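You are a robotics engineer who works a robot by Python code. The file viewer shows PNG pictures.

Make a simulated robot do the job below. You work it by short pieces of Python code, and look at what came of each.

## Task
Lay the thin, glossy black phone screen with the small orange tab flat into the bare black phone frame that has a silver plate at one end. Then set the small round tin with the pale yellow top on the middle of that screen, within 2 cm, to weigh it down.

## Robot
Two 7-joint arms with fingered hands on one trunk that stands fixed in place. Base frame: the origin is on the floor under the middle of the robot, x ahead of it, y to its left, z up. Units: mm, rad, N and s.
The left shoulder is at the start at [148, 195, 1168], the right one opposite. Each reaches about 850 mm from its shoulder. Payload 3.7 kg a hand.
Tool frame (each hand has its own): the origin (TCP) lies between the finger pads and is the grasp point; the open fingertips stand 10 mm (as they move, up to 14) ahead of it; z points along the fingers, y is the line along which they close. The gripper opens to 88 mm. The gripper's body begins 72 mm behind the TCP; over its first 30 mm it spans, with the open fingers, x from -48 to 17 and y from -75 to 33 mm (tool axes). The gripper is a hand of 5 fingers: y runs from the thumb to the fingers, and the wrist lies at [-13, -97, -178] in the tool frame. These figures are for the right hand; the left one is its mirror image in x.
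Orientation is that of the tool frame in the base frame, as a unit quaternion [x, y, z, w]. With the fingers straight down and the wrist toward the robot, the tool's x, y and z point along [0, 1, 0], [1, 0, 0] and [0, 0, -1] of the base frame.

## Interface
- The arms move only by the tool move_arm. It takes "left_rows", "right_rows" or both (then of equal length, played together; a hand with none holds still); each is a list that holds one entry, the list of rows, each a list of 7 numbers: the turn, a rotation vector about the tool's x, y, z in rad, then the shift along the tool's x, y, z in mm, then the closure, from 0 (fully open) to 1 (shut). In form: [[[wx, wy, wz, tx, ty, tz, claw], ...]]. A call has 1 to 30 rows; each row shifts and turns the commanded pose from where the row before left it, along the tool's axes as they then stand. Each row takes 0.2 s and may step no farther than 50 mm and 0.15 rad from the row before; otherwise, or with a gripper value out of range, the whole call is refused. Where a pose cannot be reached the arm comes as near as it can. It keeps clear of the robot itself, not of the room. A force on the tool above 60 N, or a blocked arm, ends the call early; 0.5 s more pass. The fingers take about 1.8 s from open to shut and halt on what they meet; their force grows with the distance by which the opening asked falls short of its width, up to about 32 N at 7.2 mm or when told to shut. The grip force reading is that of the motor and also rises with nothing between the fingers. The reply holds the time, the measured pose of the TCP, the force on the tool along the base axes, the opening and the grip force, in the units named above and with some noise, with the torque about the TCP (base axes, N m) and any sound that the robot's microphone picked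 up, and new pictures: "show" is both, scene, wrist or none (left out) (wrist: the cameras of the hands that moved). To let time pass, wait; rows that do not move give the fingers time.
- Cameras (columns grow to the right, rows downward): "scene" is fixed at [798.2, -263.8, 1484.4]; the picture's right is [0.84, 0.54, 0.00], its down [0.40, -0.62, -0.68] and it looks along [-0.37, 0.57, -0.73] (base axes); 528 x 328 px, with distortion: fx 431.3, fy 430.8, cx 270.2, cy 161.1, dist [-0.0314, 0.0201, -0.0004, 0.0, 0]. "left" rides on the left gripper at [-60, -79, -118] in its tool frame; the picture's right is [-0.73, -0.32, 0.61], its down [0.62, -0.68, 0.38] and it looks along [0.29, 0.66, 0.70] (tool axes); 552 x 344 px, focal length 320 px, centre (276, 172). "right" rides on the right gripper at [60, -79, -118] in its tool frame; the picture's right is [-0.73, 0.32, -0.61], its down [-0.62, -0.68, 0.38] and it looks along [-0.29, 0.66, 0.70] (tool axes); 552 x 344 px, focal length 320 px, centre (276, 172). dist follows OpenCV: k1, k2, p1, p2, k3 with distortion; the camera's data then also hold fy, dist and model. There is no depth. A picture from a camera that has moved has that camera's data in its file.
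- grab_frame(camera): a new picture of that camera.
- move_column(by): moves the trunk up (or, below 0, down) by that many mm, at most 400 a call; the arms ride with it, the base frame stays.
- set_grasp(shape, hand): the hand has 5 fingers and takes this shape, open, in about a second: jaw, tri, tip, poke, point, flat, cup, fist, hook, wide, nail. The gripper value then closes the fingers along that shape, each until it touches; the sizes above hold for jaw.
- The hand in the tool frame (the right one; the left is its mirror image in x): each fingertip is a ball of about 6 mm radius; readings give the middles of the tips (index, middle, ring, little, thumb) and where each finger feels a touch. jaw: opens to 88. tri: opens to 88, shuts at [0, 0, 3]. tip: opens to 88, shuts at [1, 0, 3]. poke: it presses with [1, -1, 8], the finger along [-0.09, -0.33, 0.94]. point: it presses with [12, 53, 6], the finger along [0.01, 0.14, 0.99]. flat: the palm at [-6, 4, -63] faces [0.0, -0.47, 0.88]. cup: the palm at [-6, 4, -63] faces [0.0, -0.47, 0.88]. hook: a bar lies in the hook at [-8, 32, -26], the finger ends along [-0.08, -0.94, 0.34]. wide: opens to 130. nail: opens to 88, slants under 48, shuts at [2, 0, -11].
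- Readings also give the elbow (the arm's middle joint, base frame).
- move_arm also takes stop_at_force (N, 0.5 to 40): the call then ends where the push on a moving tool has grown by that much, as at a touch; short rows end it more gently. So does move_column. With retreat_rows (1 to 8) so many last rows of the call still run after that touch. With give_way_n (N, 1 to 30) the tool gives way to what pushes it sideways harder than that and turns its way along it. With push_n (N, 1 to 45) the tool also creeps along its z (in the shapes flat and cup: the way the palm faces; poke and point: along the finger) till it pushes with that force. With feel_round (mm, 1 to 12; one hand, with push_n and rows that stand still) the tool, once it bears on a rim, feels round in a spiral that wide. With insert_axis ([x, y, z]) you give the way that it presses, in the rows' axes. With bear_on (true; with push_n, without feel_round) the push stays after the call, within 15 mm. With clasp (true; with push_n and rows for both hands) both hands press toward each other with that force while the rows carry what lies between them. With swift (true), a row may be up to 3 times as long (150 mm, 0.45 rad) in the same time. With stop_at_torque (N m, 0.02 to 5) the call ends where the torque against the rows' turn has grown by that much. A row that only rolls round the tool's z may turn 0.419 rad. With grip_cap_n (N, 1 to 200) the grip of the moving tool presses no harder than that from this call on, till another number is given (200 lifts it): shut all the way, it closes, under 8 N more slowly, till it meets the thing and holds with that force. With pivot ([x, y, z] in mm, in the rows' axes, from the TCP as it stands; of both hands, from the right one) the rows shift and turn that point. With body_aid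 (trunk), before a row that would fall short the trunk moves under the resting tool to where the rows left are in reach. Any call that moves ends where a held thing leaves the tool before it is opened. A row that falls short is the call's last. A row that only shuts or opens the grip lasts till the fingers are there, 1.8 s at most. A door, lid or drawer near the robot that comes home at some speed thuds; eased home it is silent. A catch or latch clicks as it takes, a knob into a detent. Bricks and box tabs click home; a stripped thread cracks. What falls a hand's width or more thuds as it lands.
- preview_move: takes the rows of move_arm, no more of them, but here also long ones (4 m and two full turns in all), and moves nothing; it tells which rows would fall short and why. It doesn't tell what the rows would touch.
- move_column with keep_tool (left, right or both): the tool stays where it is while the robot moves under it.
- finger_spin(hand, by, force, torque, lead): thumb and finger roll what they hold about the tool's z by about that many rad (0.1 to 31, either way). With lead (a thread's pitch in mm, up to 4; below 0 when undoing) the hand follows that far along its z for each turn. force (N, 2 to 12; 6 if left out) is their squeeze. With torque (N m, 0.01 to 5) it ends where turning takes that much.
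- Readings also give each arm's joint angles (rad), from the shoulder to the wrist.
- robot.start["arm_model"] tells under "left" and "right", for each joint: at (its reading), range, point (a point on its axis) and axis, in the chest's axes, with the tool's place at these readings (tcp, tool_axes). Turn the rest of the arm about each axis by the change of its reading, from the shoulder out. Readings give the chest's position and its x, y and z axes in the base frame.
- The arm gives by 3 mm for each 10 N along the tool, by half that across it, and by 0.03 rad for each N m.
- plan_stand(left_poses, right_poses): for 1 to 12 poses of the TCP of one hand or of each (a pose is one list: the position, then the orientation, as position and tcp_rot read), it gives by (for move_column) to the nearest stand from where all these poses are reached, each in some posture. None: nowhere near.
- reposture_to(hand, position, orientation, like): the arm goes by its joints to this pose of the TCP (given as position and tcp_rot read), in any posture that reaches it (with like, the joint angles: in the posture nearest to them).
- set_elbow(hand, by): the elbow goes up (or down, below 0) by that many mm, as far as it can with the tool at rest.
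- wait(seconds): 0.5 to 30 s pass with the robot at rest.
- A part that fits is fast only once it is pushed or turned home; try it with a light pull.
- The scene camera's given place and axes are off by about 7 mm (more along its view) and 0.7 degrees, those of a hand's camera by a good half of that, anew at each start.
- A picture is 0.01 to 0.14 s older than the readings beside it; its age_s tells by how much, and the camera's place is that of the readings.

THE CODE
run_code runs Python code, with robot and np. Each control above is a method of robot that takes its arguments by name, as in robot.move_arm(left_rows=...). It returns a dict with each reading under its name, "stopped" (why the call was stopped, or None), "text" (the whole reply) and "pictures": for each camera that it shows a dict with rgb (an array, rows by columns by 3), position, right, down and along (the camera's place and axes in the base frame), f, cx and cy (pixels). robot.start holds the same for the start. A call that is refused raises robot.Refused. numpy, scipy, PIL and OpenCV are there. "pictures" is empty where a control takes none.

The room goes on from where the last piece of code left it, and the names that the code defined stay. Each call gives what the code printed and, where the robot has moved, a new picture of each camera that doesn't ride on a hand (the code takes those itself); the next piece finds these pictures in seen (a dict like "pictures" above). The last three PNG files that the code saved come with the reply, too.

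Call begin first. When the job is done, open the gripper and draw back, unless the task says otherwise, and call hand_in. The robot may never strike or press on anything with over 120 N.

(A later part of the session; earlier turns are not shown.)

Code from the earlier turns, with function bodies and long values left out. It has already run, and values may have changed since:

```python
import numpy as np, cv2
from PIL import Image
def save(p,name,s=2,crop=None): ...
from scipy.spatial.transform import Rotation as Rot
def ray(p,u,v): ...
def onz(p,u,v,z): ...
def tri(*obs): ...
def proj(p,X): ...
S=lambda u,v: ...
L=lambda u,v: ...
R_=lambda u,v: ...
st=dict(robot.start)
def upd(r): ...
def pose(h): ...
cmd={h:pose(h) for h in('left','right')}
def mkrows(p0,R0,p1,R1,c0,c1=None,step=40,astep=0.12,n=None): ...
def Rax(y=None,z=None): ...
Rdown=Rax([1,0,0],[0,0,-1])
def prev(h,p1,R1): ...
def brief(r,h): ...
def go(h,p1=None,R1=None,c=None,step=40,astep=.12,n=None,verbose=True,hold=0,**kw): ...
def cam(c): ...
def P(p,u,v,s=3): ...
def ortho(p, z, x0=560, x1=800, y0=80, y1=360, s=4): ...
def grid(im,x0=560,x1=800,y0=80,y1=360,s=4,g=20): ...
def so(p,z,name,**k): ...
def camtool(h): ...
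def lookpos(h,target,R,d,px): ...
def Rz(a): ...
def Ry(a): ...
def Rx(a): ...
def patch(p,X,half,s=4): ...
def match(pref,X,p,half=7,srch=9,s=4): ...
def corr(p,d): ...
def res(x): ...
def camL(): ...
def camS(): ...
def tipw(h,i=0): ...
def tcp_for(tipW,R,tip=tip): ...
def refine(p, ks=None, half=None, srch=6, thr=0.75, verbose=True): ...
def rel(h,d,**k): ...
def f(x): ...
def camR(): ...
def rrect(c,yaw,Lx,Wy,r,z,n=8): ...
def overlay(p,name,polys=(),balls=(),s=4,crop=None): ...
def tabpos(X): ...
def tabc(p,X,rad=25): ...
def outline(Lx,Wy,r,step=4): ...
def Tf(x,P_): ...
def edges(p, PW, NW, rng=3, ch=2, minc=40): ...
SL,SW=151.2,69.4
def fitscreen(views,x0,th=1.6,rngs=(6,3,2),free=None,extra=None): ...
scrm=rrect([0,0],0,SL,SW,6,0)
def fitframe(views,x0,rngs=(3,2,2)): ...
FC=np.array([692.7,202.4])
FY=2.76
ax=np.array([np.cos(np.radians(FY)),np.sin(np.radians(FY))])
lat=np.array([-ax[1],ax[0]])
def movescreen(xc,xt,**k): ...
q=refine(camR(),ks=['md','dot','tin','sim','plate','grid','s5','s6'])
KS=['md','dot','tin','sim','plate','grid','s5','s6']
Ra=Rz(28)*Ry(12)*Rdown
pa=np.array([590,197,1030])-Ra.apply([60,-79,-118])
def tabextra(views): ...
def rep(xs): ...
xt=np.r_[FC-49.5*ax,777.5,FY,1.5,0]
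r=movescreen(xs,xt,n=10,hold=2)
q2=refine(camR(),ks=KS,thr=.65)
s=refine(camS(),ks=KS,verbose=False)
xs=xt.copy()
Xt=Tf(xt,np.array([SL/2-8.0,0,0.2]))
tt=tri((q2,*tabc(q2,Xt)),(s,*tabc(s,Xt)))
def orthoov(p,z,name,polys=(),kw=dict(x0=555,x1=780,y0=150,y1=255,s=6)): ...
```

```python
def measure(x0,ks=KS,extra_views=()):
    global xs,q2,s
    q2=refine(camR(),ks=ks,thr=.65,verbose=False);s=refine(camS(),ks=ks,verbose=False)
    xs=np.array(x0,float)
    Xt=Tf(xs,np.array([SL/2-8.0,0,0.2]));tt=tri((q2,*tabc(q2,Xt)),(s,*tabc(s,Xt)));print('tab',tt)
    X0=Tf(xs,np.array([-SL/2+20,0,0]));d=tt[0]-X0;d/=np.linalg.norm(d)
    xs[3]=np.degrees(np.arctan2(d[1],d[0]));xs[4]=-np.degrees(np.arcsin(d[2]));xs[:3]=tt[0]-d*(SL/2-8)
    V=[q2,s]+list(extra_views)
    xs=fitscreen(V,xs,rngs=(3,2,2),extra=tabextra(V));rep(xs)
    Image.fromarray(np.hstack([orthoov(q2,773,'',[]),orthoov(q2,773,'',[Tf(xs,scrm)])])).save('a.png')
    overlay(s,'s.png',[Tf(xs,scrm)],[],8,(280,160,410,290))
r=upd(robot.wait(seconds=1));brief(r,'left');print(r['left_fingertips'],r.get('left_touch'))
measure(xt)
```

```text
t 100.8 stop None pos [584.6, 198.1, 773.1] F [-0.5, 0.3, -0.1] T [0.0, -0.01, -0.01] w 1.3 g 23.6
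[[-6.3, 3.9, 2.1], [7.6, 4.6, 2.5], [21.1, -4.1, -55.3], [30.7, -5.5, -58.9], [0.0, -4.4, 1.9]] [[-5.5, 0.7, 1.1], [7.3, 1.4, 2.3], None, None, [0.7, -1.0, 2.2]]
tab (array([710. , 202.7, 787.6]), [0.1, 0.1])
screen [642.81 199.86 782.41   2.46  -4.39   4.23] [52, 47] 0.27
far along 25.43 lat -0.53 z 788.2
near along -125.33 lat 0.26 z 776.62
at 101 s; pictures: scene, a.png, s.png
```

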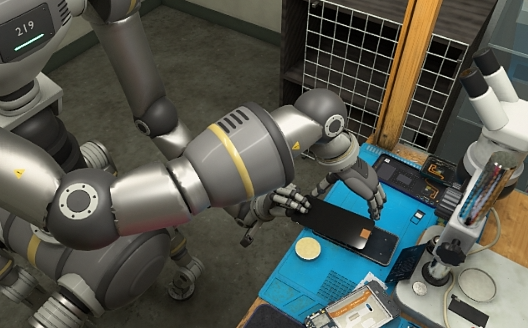

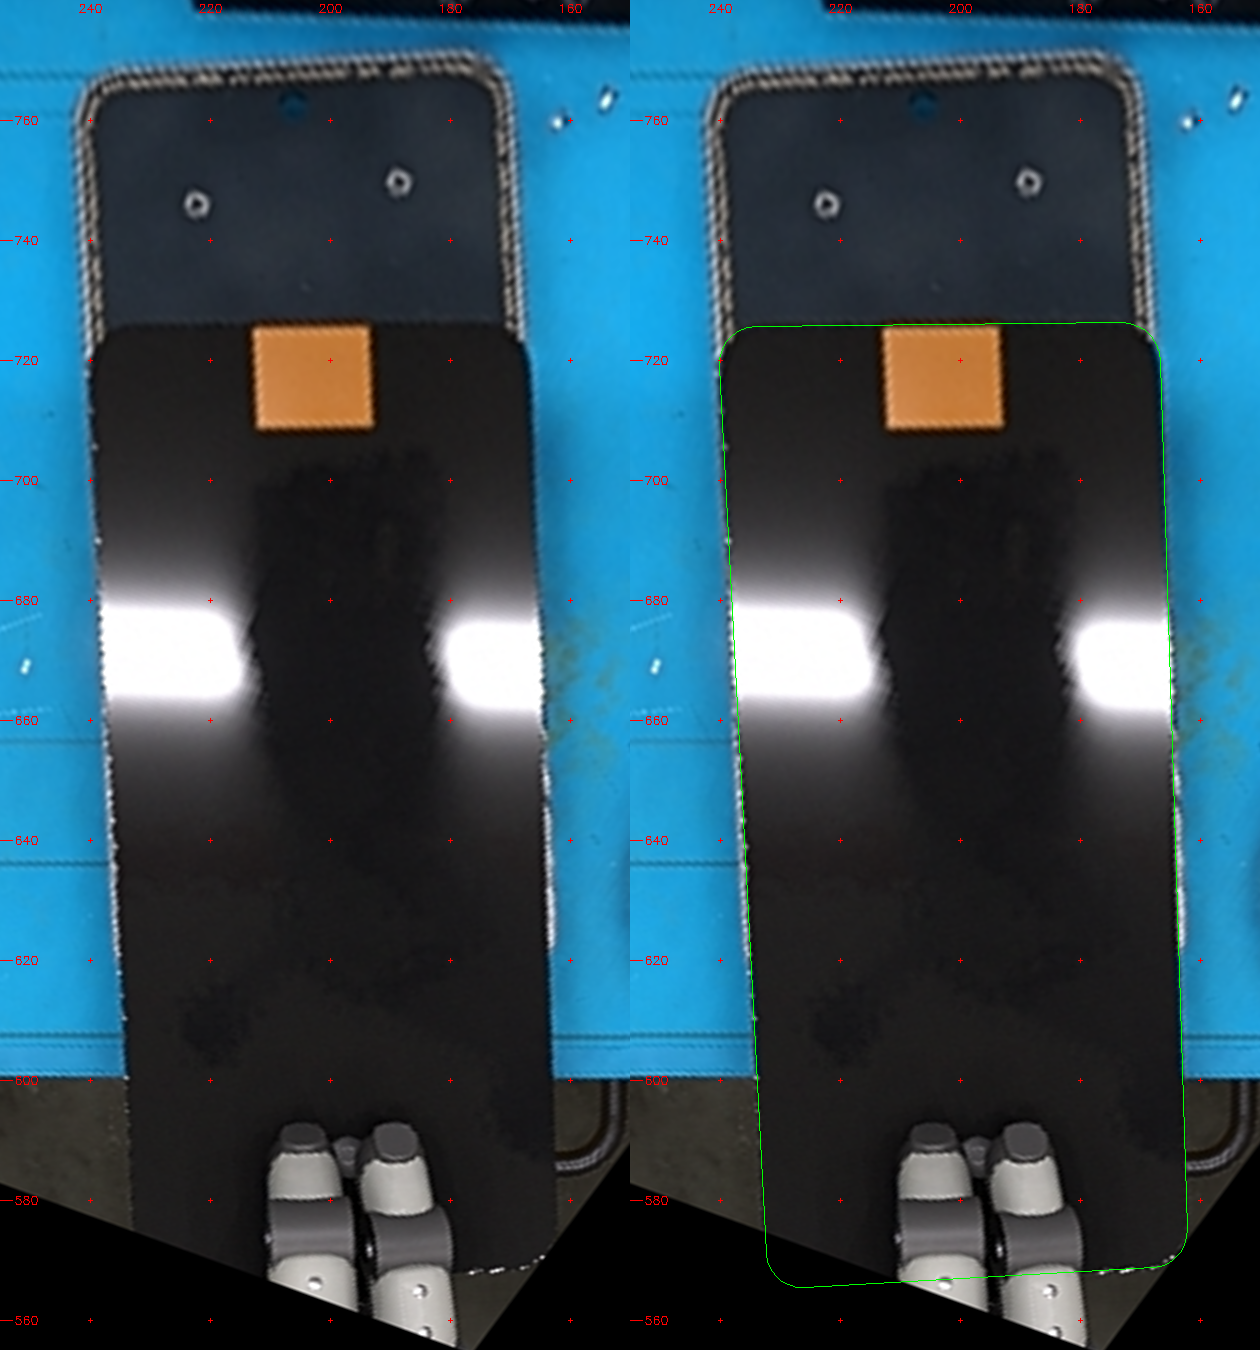

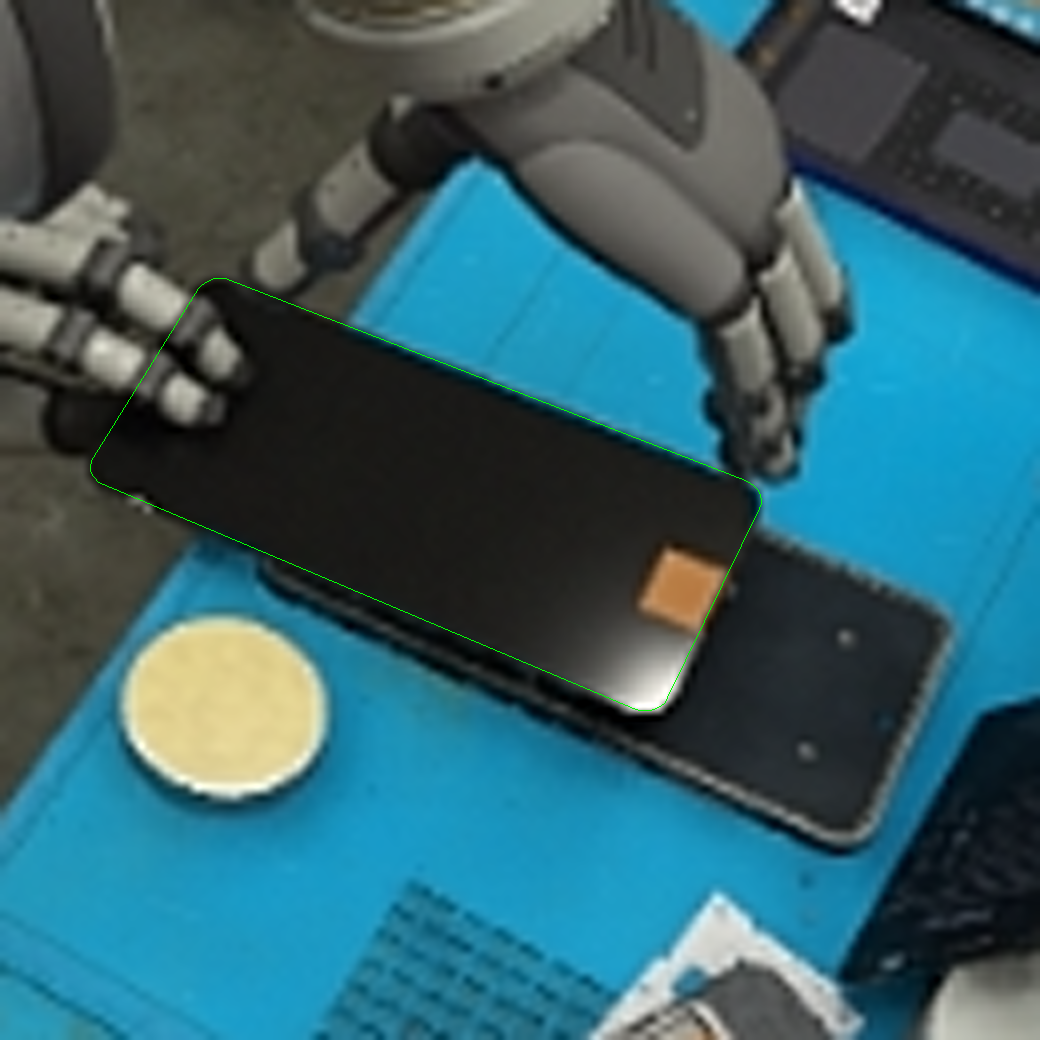

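```python
xt=np.r_[FC-49.7*ax,776.8,FY,1.2,0]
r=movescreen(xs,xt,n=12,hold=2);print(r['left_fingertips'],r.get('left_touch'))
upd(robot.wait(seconds=.6))
measure(xt)
```

```text
t 103.7 stop None pos [585.9, 198.3, 773.9] F [0.2, 0.7, -1.2] T [0.0, 0.04, -0.02] w 1.6 g 23.8
 err [ 2.4  0.9 -0.2] [0.006 0.002 0.008]
[[-6.3, 3.9, 2.1], [7.6, 4.6, 2.5], [21.1, -4.1, -55.3], [30.7, -5.5, -58.9], [0.0, -4.4, 1.9]] [[-6.0, 1.3, 2.7], [8.3, 0.2, 1.8], None, None, [-0.3, -1.2, 1.9]]
tab (array([710.9, 204.7, 775.4]), [0.2, 0.2])
screen [642.79 201.24 778.19   3.09   0.96  -3.93] [57, 46] 0.89
far along 25.68 lat 1.69 z 776.92
near along -125.49 lat 0.81 z 779.46
at 104 s; pictures: scene, a.png, s.png
```

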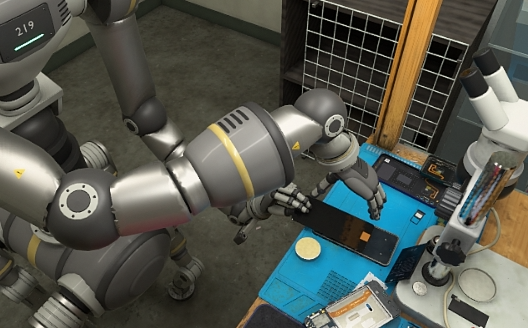

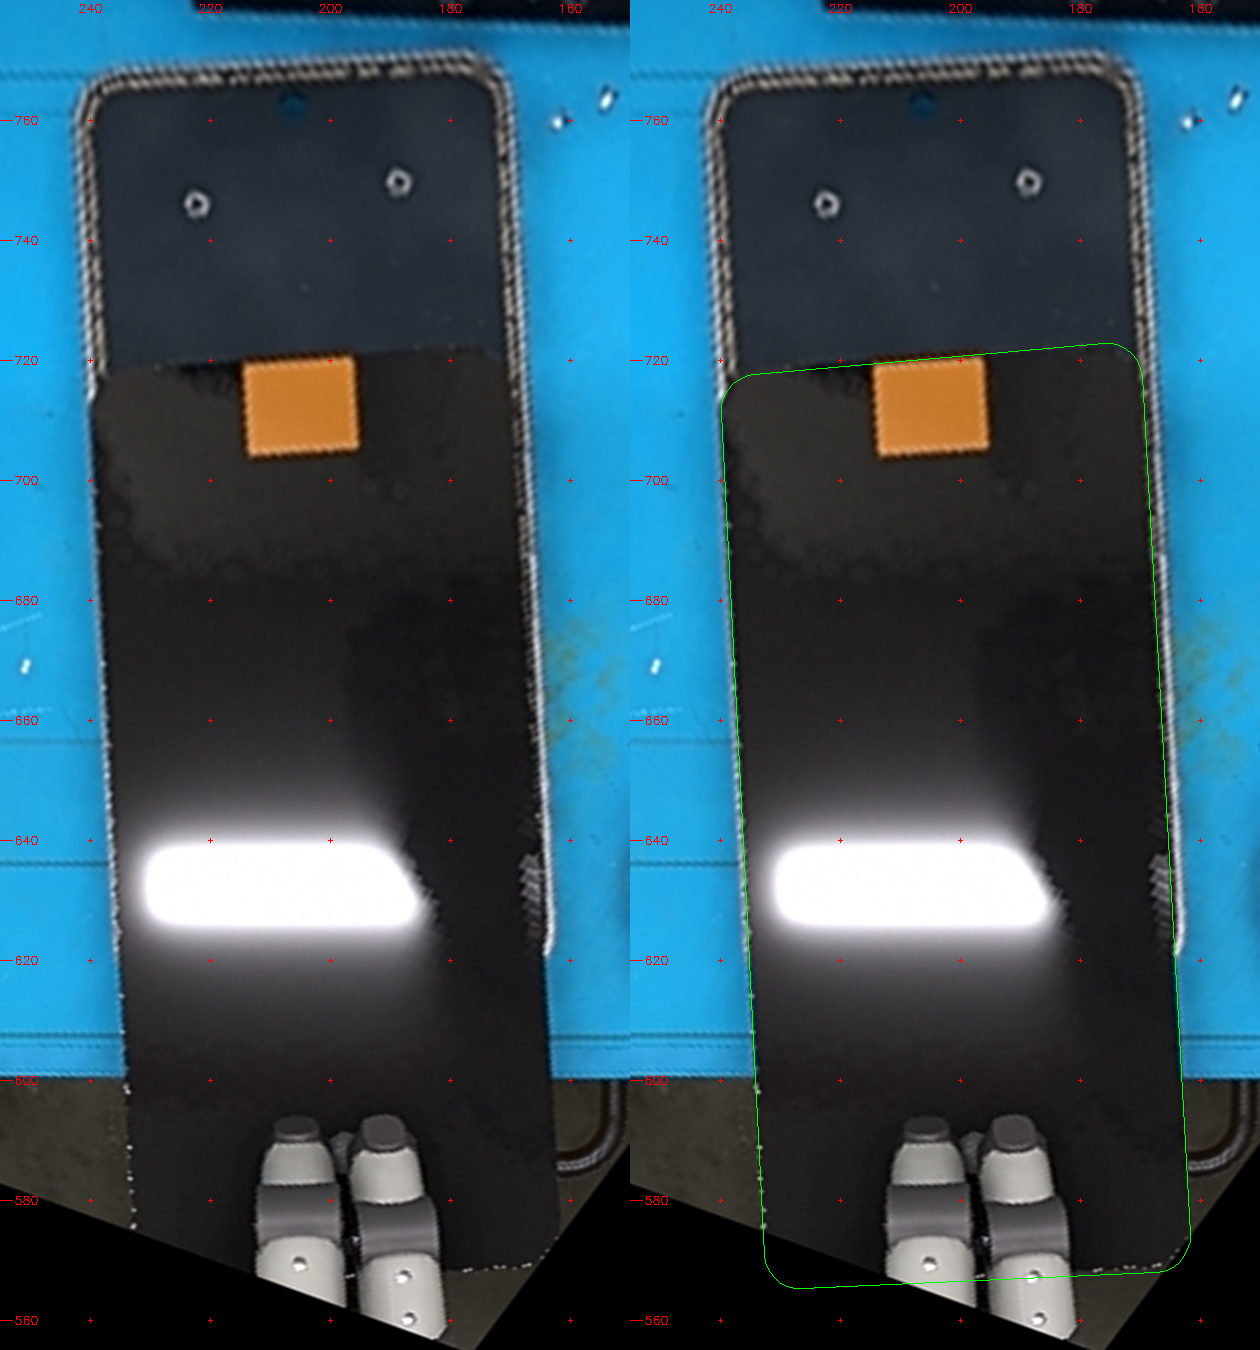

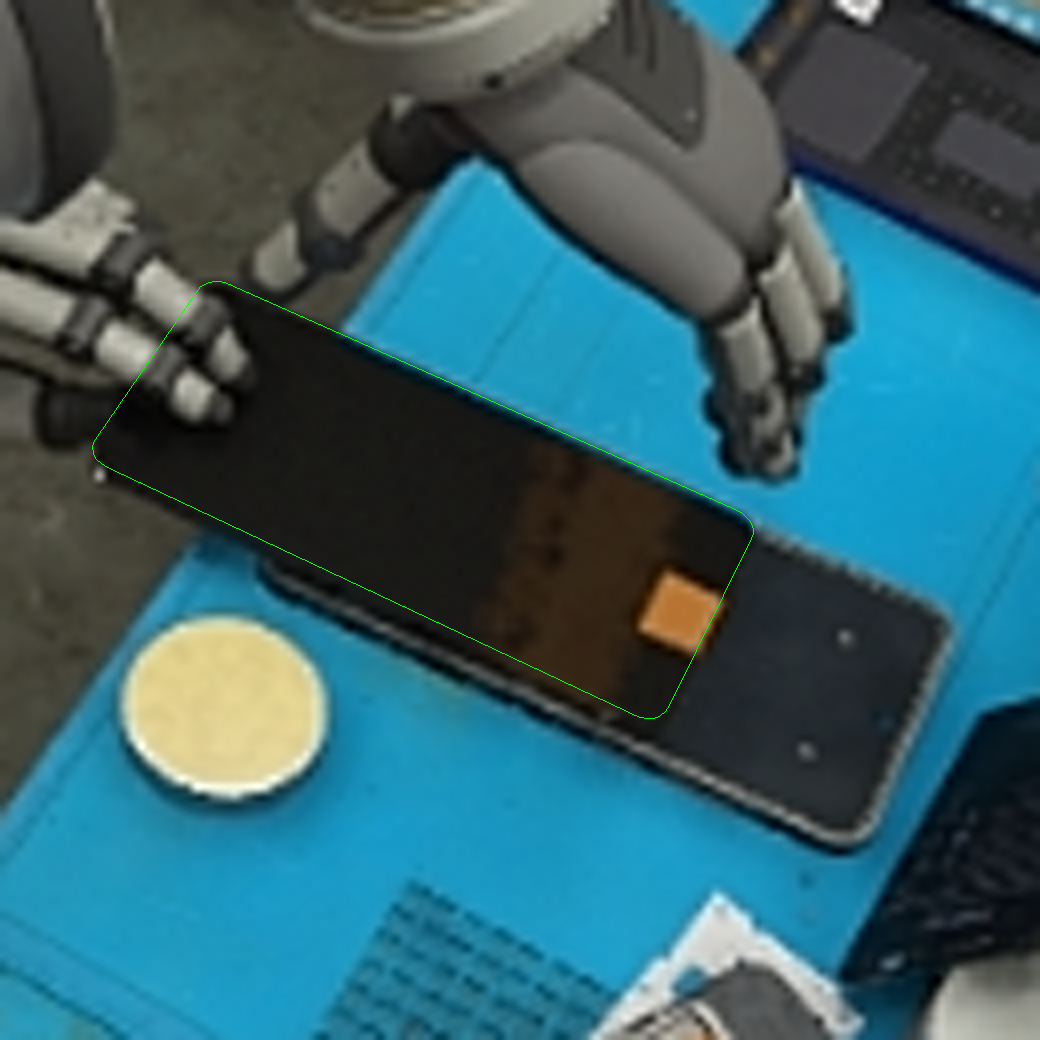

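```python
def look(ks=KS,kw=dict(x0=560,x1=780,y0=155,y1=250,s=6)):
    global q2,s,TT
    q2=refine(camR(),ks=ks,thr=.65,verbose=False);s=refine(camS(),ks=ks,verbose=False)
    tt=tri((q2,*tabc(q2,TT)),(s,*tabc(s,TT)));TT=tt[0]
    print('tab',tt,'along',((TT[:2]-FC)@ax).round(2),'lat',((TT[:2]-FC)@lat).round(2))
    # frame-aligned ortho
    Image.fromarray(fortho(q2,773.2)).save('a.png')
def fortho(p,z,a0=-135,a1=85,w=48,s=6):
    A=a1-(np.arange(int((a1-a0)*s))+.5)/s;B=w-(np.arange(int(2*w*s))+.5)/s
    A,B=np.meshgrid(A,B,indexing='ij');XY=FC+A[...,None]*ax+B[...,None]*lat
    uv=proj(p,np.c_[XY.reshape(-1,2),np.full(A.size,z)]).astype(np.float32)
    im=cv2.remap(p['rgb'],uv[:,0].reshape(A.shape),uv[:,1].reshape(A.shape),cv2.INTER_CUBIC)
    im2=im.copy()
    for a in range(int(np.ceil(a0/10)*10),int(a1),10):
        v=int((a1-a)*s);cv2.putText(im2,str(a),(2,v+4),0,.4,(255,0,0),1)
        for b in(-SW/2,0,SW/2):cv2.line(im2,(int(round((w-b)*s-.5)),v-6),(int(round((w-b)*s-.5)),v+6),(0,255,0),1)
    return np.hstack([im,im2])
TT=np.array([710.9,204.7,775.4])
r=go('left',cmd['left'][0]+[0,-.1,-1],Rz(-.6)*cmd['left'][1],n=4,hold=2);print(r['left_fingertips'],r.get('left_touch'))
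upd(robot.wait(seconds=.6));look()
```

```text
t 105.6 stop None pos [584.8, 197.8, 772.2] F [-0.5, -0.2, 0.2] T [0.05, 0.02, -0.01] w 1.6 g 23.8
 err [ 1.3  0.5 -0.9] [-0.     0.001  0.009]
[[-6.3, 3.9, 2.1], [7.6, 4.6, 2.5], [21.1, -4.1, -55.3], [30.7, -5.5, -58.9], [0.0, -4.4, 1.9]] [[-5.9, 1.1, 2.1], [7.8, 1.1, 1.6], None, None, [0.4, -1.9, 2.8]]
tab (array([710.9, 203.4, 774.6]), [0.2, 0.2]) along 18.23 lat 0.12
at 106 s; pictures: scene, a.png
```

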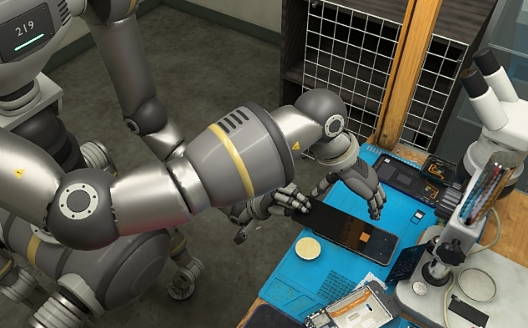

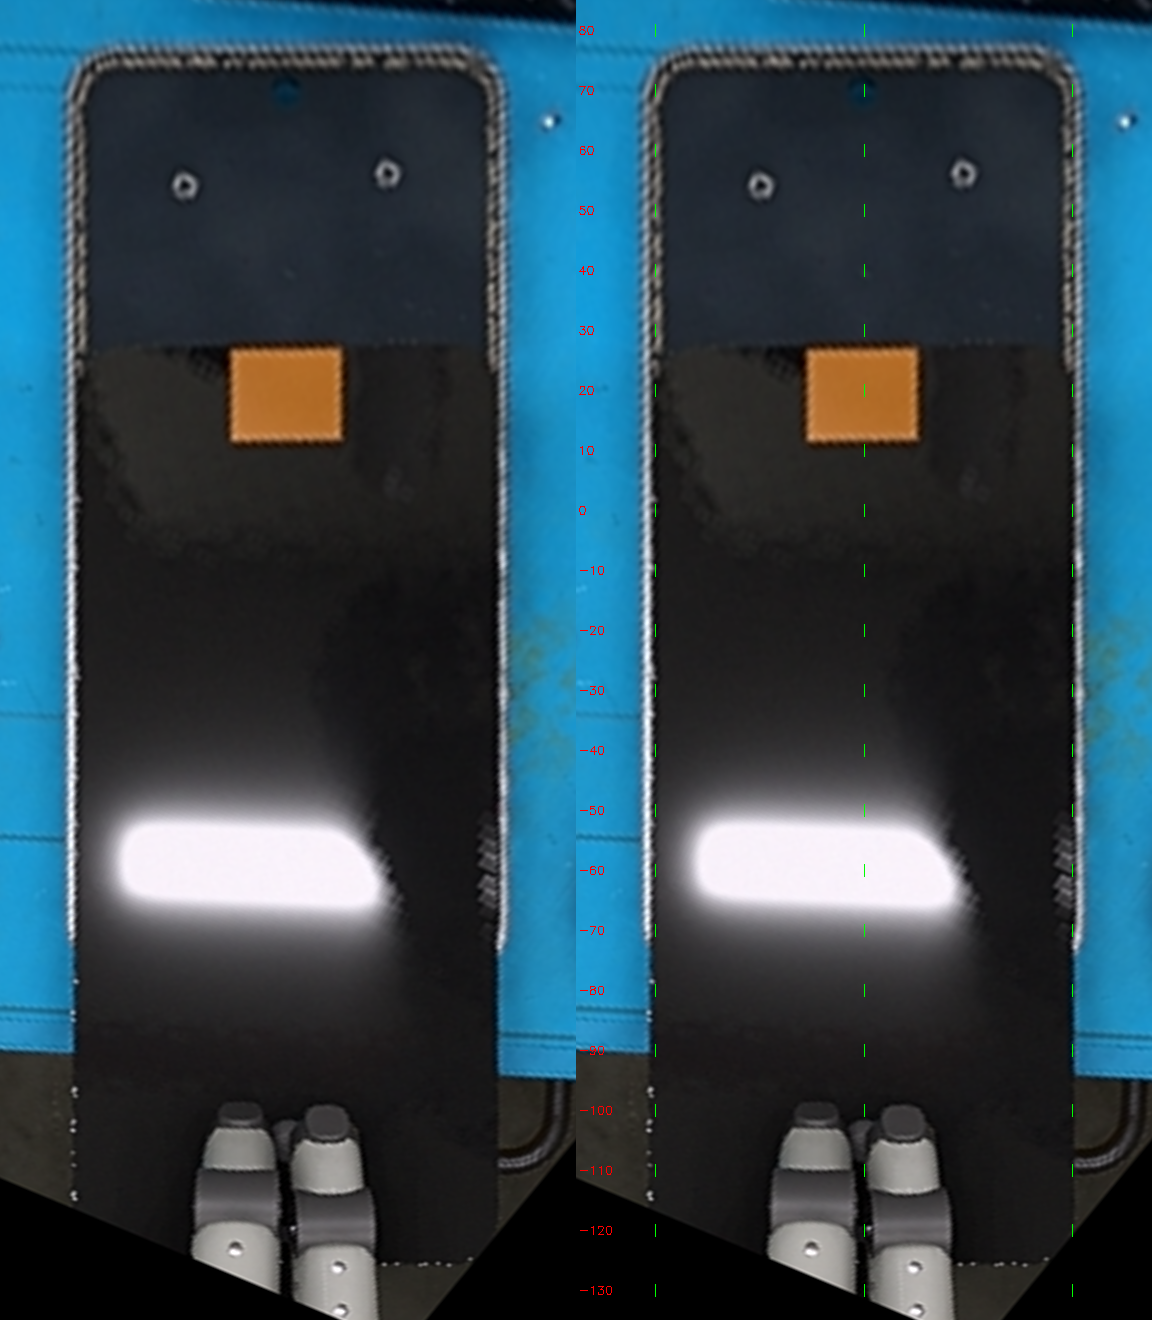

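```python
r=go('left',cmd['left'][0]+[0,0,-1.8],Ry(-.3)*cmd['left'][1],n=4,hold=2);print(r['left_fingertips'],r.get('left_touch'))
upd(robot.wait(seconds=.6));look()
import shutil;shutil.copy('a.png','a0.png')
```

```text
t 107.5 stop None pos [585.1, 197.3, 771.0] F [0.1, -0.3, 0.0] T [-0.01, 0.03, -0.01] w 1.6 g 23.9
 err [ 1.6 -0.  -0.3] [-0.001  0.005  0.008]
[[-6.3, 3.9, 2.1], [7.6, 4.6, 2.5], [21.1, -4.1, -55.3], [30.7, -5.5, -58.9], [0.0, -4.4, 1.9]] [[-5.9, 1.8, 2.5], [8.1, 0.8, 2.0], None, None, [0.1, -1.4, 2.3]]
tab (array([710.8, 203.3, 774.5]), [0.2, 0.2]) along 18.12 lat 0.03
at 108 s; pictures: scene, a.png, a0.png
```

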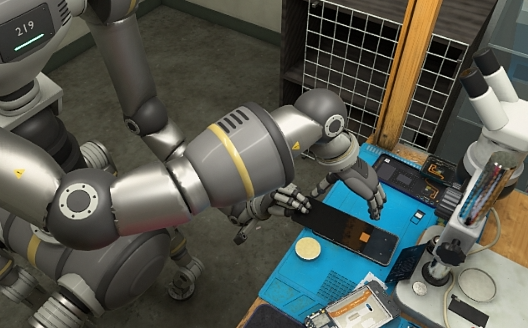

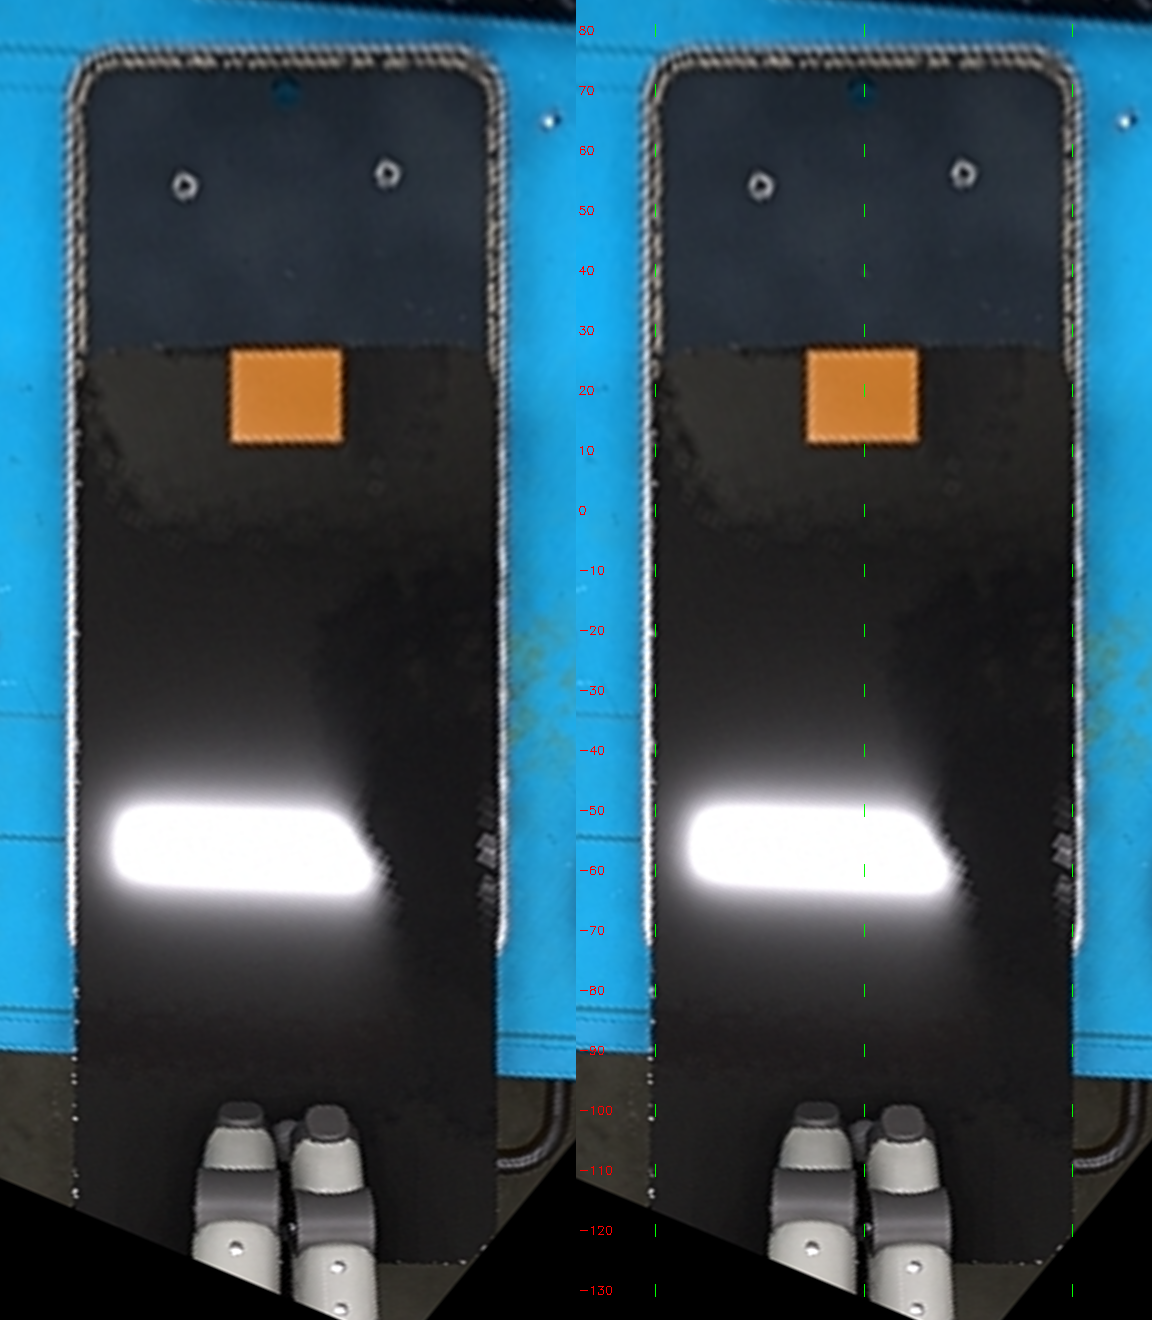

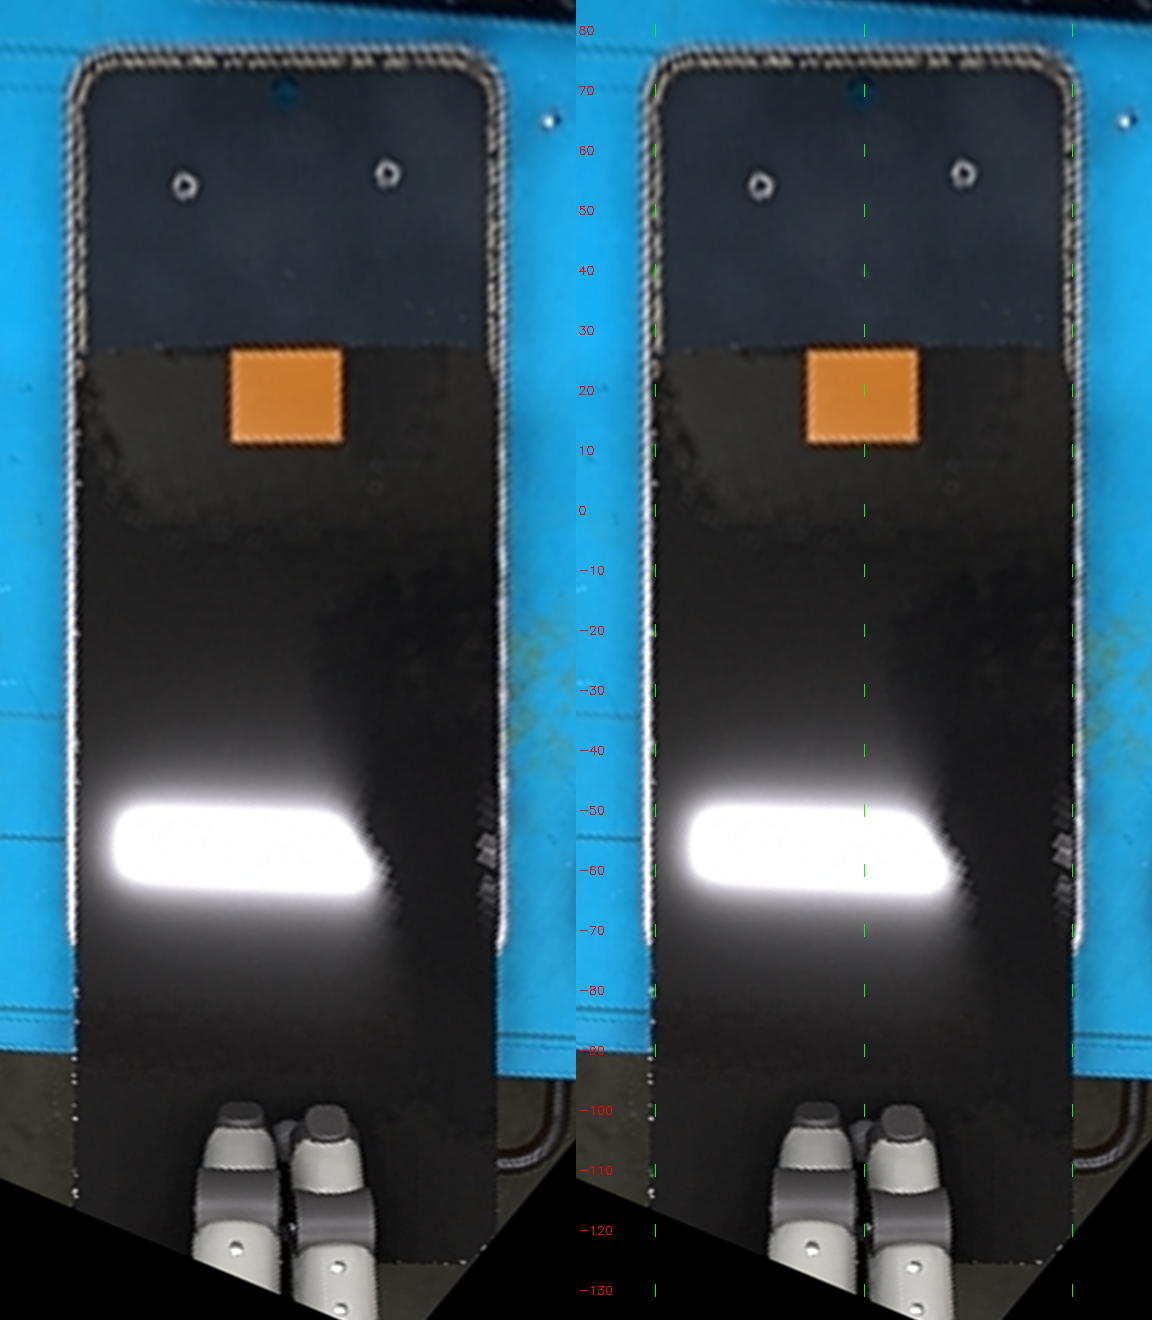

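```python
r=go('left',c=.8,n=10,hold=3);print(r['left_fingertips'],r.get('left_touch'))
upd(robot.wait(seconds=.6));look()
save(cam('left'),'l.png',4,(200,100,460,344))
```

```text
t 111.3 stop None pos [585.0, 197.3, 771.0] F [0.9, 0.2, 1.1] T [0.01, 0.0, 0.02] w 15.6 g 0.0
 err [ 1.5 -0.  -0.3] [-0.001  0.003  0.01 ]
[[-6.4, 13.4, 2.9], [6.9, 13.5, 3.7], [21.1, -6.0, -47.0], [31.2, -6.3, -52.1], [0.1, -16.0, 3.7]] None
tab (array([711.1, 202.9, 774.1]), [0.1, 0.1]) along 18.4 lat -0.39
at 112 s; pictures: scene, a.png, l.png
```

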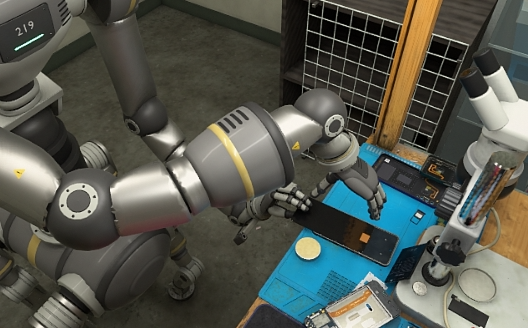

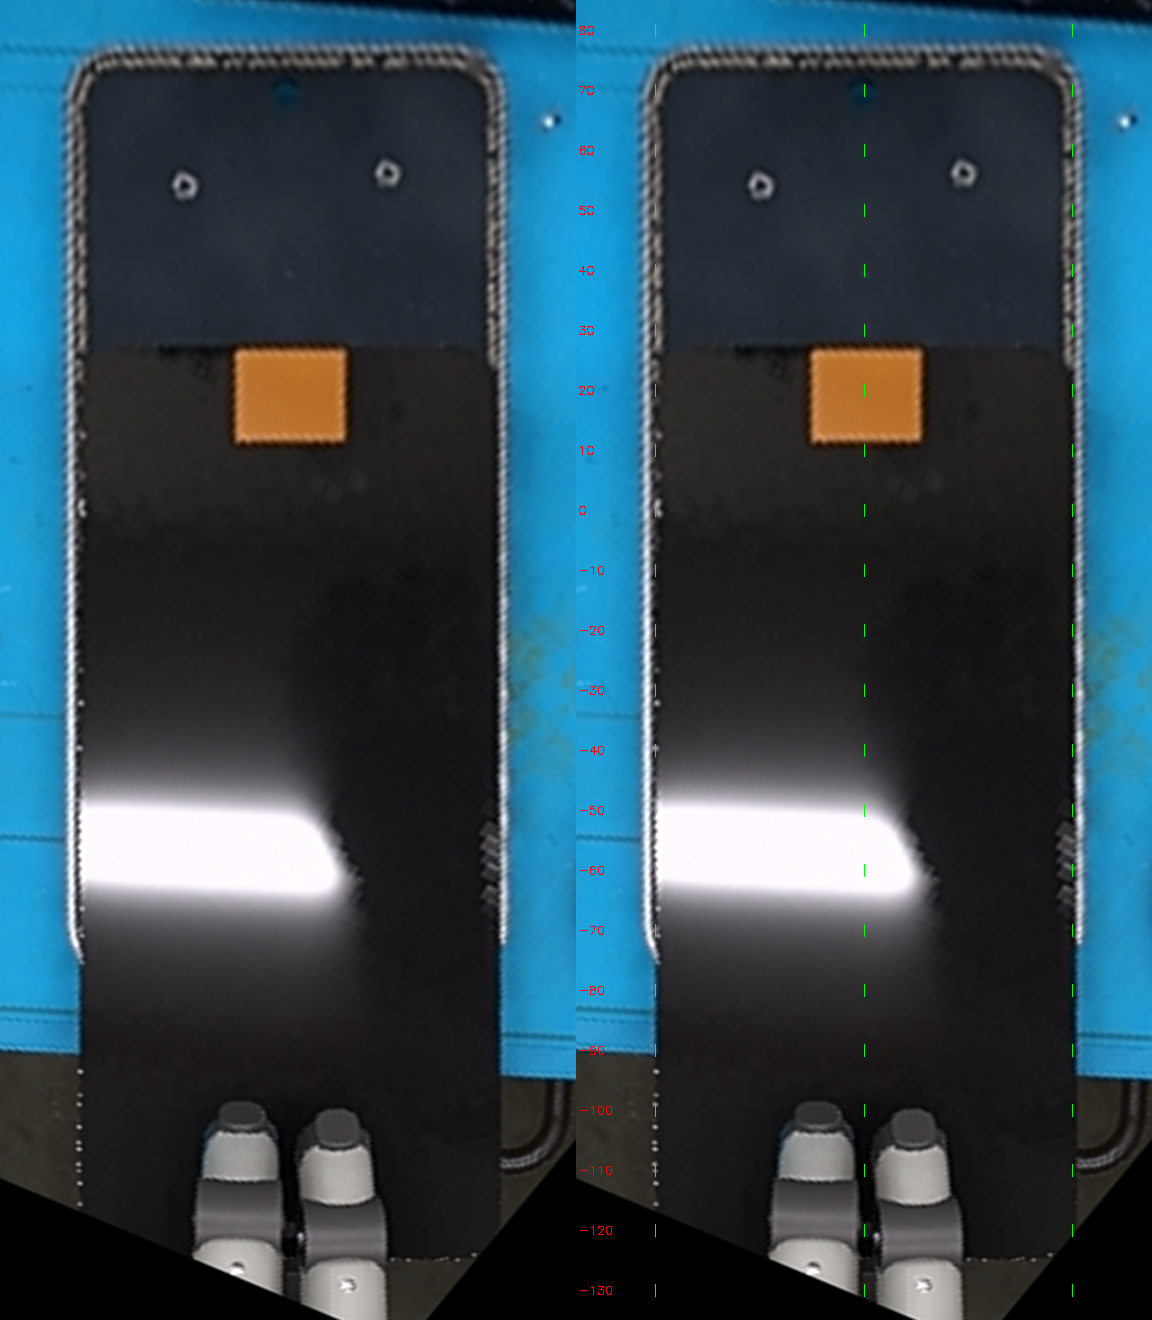

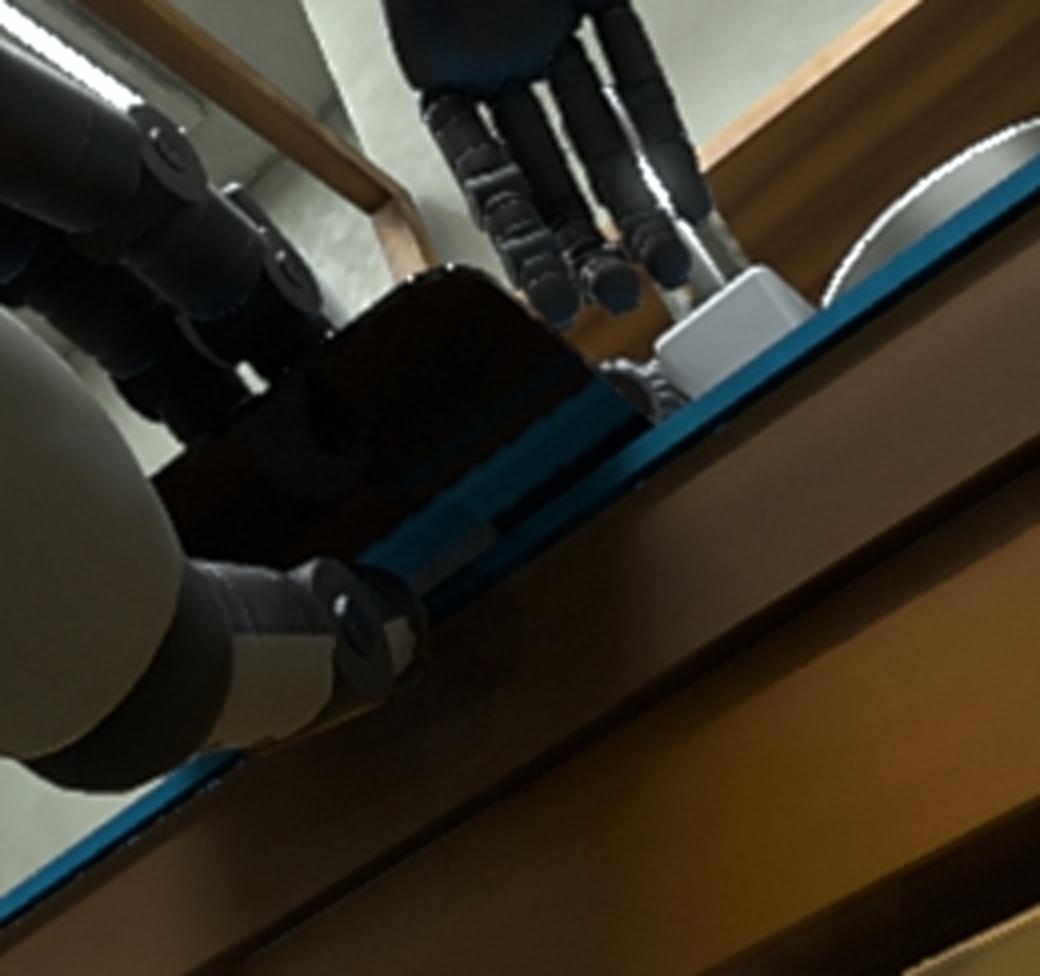

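```python
r=rel('left',[-35,-1,0],n=7)
r=rel('left',[-40,0,10],n=3,c=.5)
Rt=Rz(FY)*Ry(-22)*Rdown
prev('left',[520,215,840],Rt)
print('right hand',pose('right')[0],st['right_elbow'],'left wrist to',(np.array([560,200,800])+Rt.apply([13,-97,-178])).round())
look()
```

```text
t 113.8 stop None pos [550.0, 196.7, 770.1] F [0.4, 0.2, 0.3] T [-0.03, 0.04, 0.01] w 15.6 g 0.1
 err [ 1.5  0.4 -1.2] [-0.001  0.001  0.01 ]
t 114.8 stop None pos [508.1, 196.3, 781.7] F [0.1, -0.1, 0.9] T [0.0, 0.04, -0.02] w 36.6 g 0.1
 err [-0.4 -0.   0.4] [-0.001  0.003  0.01 ]
every row is in reach
left fingertips at the last pose, as now bent (base frame): [[548.0, 209.0, 847.0], [547.0, 223.0, 846.0], [497.0, 234.0, 881.0], [494.0, 244.0, 886.0], [496.0, 215.0, 827.0]]
right hand [664.1 169.1 896.6] [461.1, -132.2, 1067.5] left wrist to [403. 205. 929.]
tab (array([711.1, 202.8, 773.9]), [0.2, 0.2]) along 18.4 lat -0.49
at 115 s; pictures: scene, a.png
```

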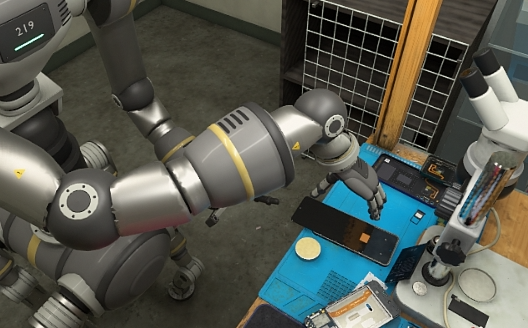

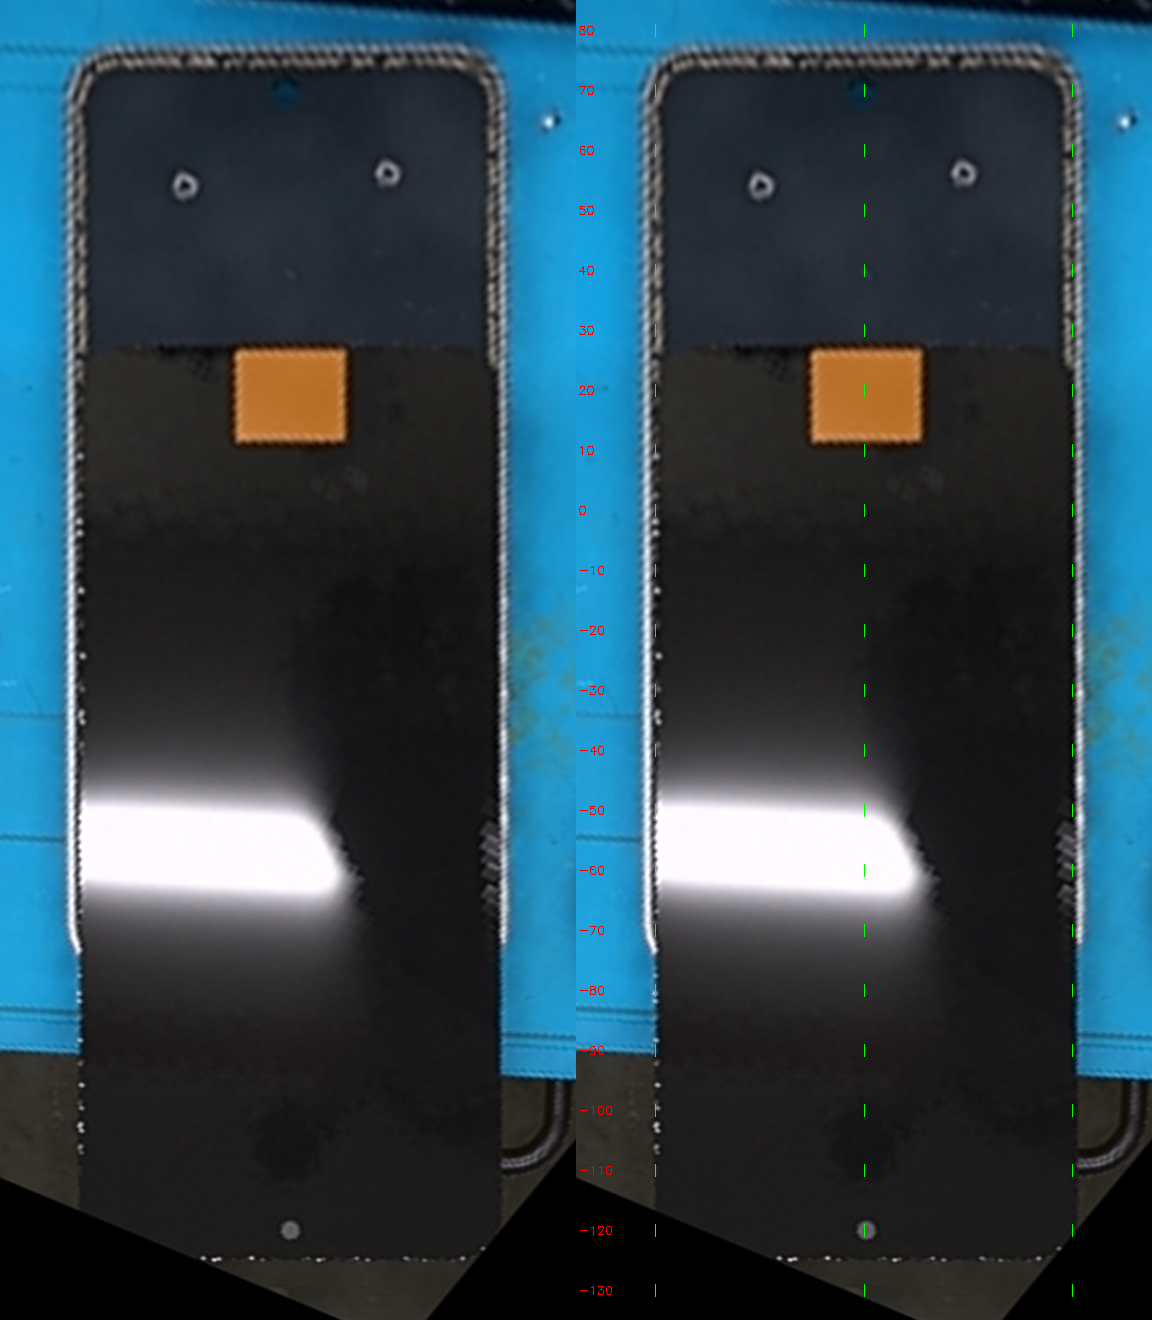

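```python
Rt=Rz(FY)*Ry(-50)*Rdown
go('right',pa+[-8,0,12],Ra)
go('left',[505,196,800],Rt,c=.6,hold=3)
th=np.array(st['left_fingertips'][4]);print(th)
def W(al,la,z):return np.r_[FC+al*ax+la*lat,z]
def AL(X):return np.array([(X[:2]-FC)@ax,(X[:2]-FC)@lat,X[2]]).round(2)
r=go('left',W(-139,-.5,772.5)-Rt.apply(th),Rt,step=10,hold=2)
upd(robot.wait(seconds=.6));print(AL(tipw('left',4)),st['left_fingertips'])
look()
Image.fromarray(fortho(q2,774.5,a0=-160,a1=40)).save('a.png')
l=camL();scrv=rrect(FC-49*ax-.5*lat,FY,SL,SW,6,775)
overlay(l,'l.png',[scrv],[tipw('left',4)],4,(220,100,552,344))
```

```text
t 115.5 stop None pos [655.2, 170.3, 909.1] F [-0.2, -0.5, -0.4] T [0.0, 0.01, -0.03] w 87.7 g 0.0
 err [-1.5  1.5 -1.1] [ 0.001 -0.005  0.001]
t 117.7 stop None pos [506.6, 196.5, 801.3] F [-0.3, 0.1, 0.3] T [-0.01, 0.0, 0.02] w 35.9 g 0.1
 err [1.6 0.5 1.3] [0.001 0.    0.007]
[  0.  -25.2   2.7]
t 119.7 stop None pos [569.8, 196.0, 794.0] F [0.0, 0.6, 0.2] T [-0.01, 0.01, -0.03] w 35.9 g 0.1
 err [1.8 0.1 0.5] [-0.    -0.001  0.006]
[-1.3728e+02 -6.7000e-01  7.7285e+02] [[-7.4, 23.7, 2.5], [7.2, 24.2, 2.9], [21.1, -6.0, -47.0], [31.2, -6.3, -52.1], [0.0, -25.2, 2.7]]
tab (array([711.3, 202.9, 774. ]), [0.0, 0.0]) along 18.6 lat -0.4
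at 120 s; pictures: scene, a.png, l.png
```

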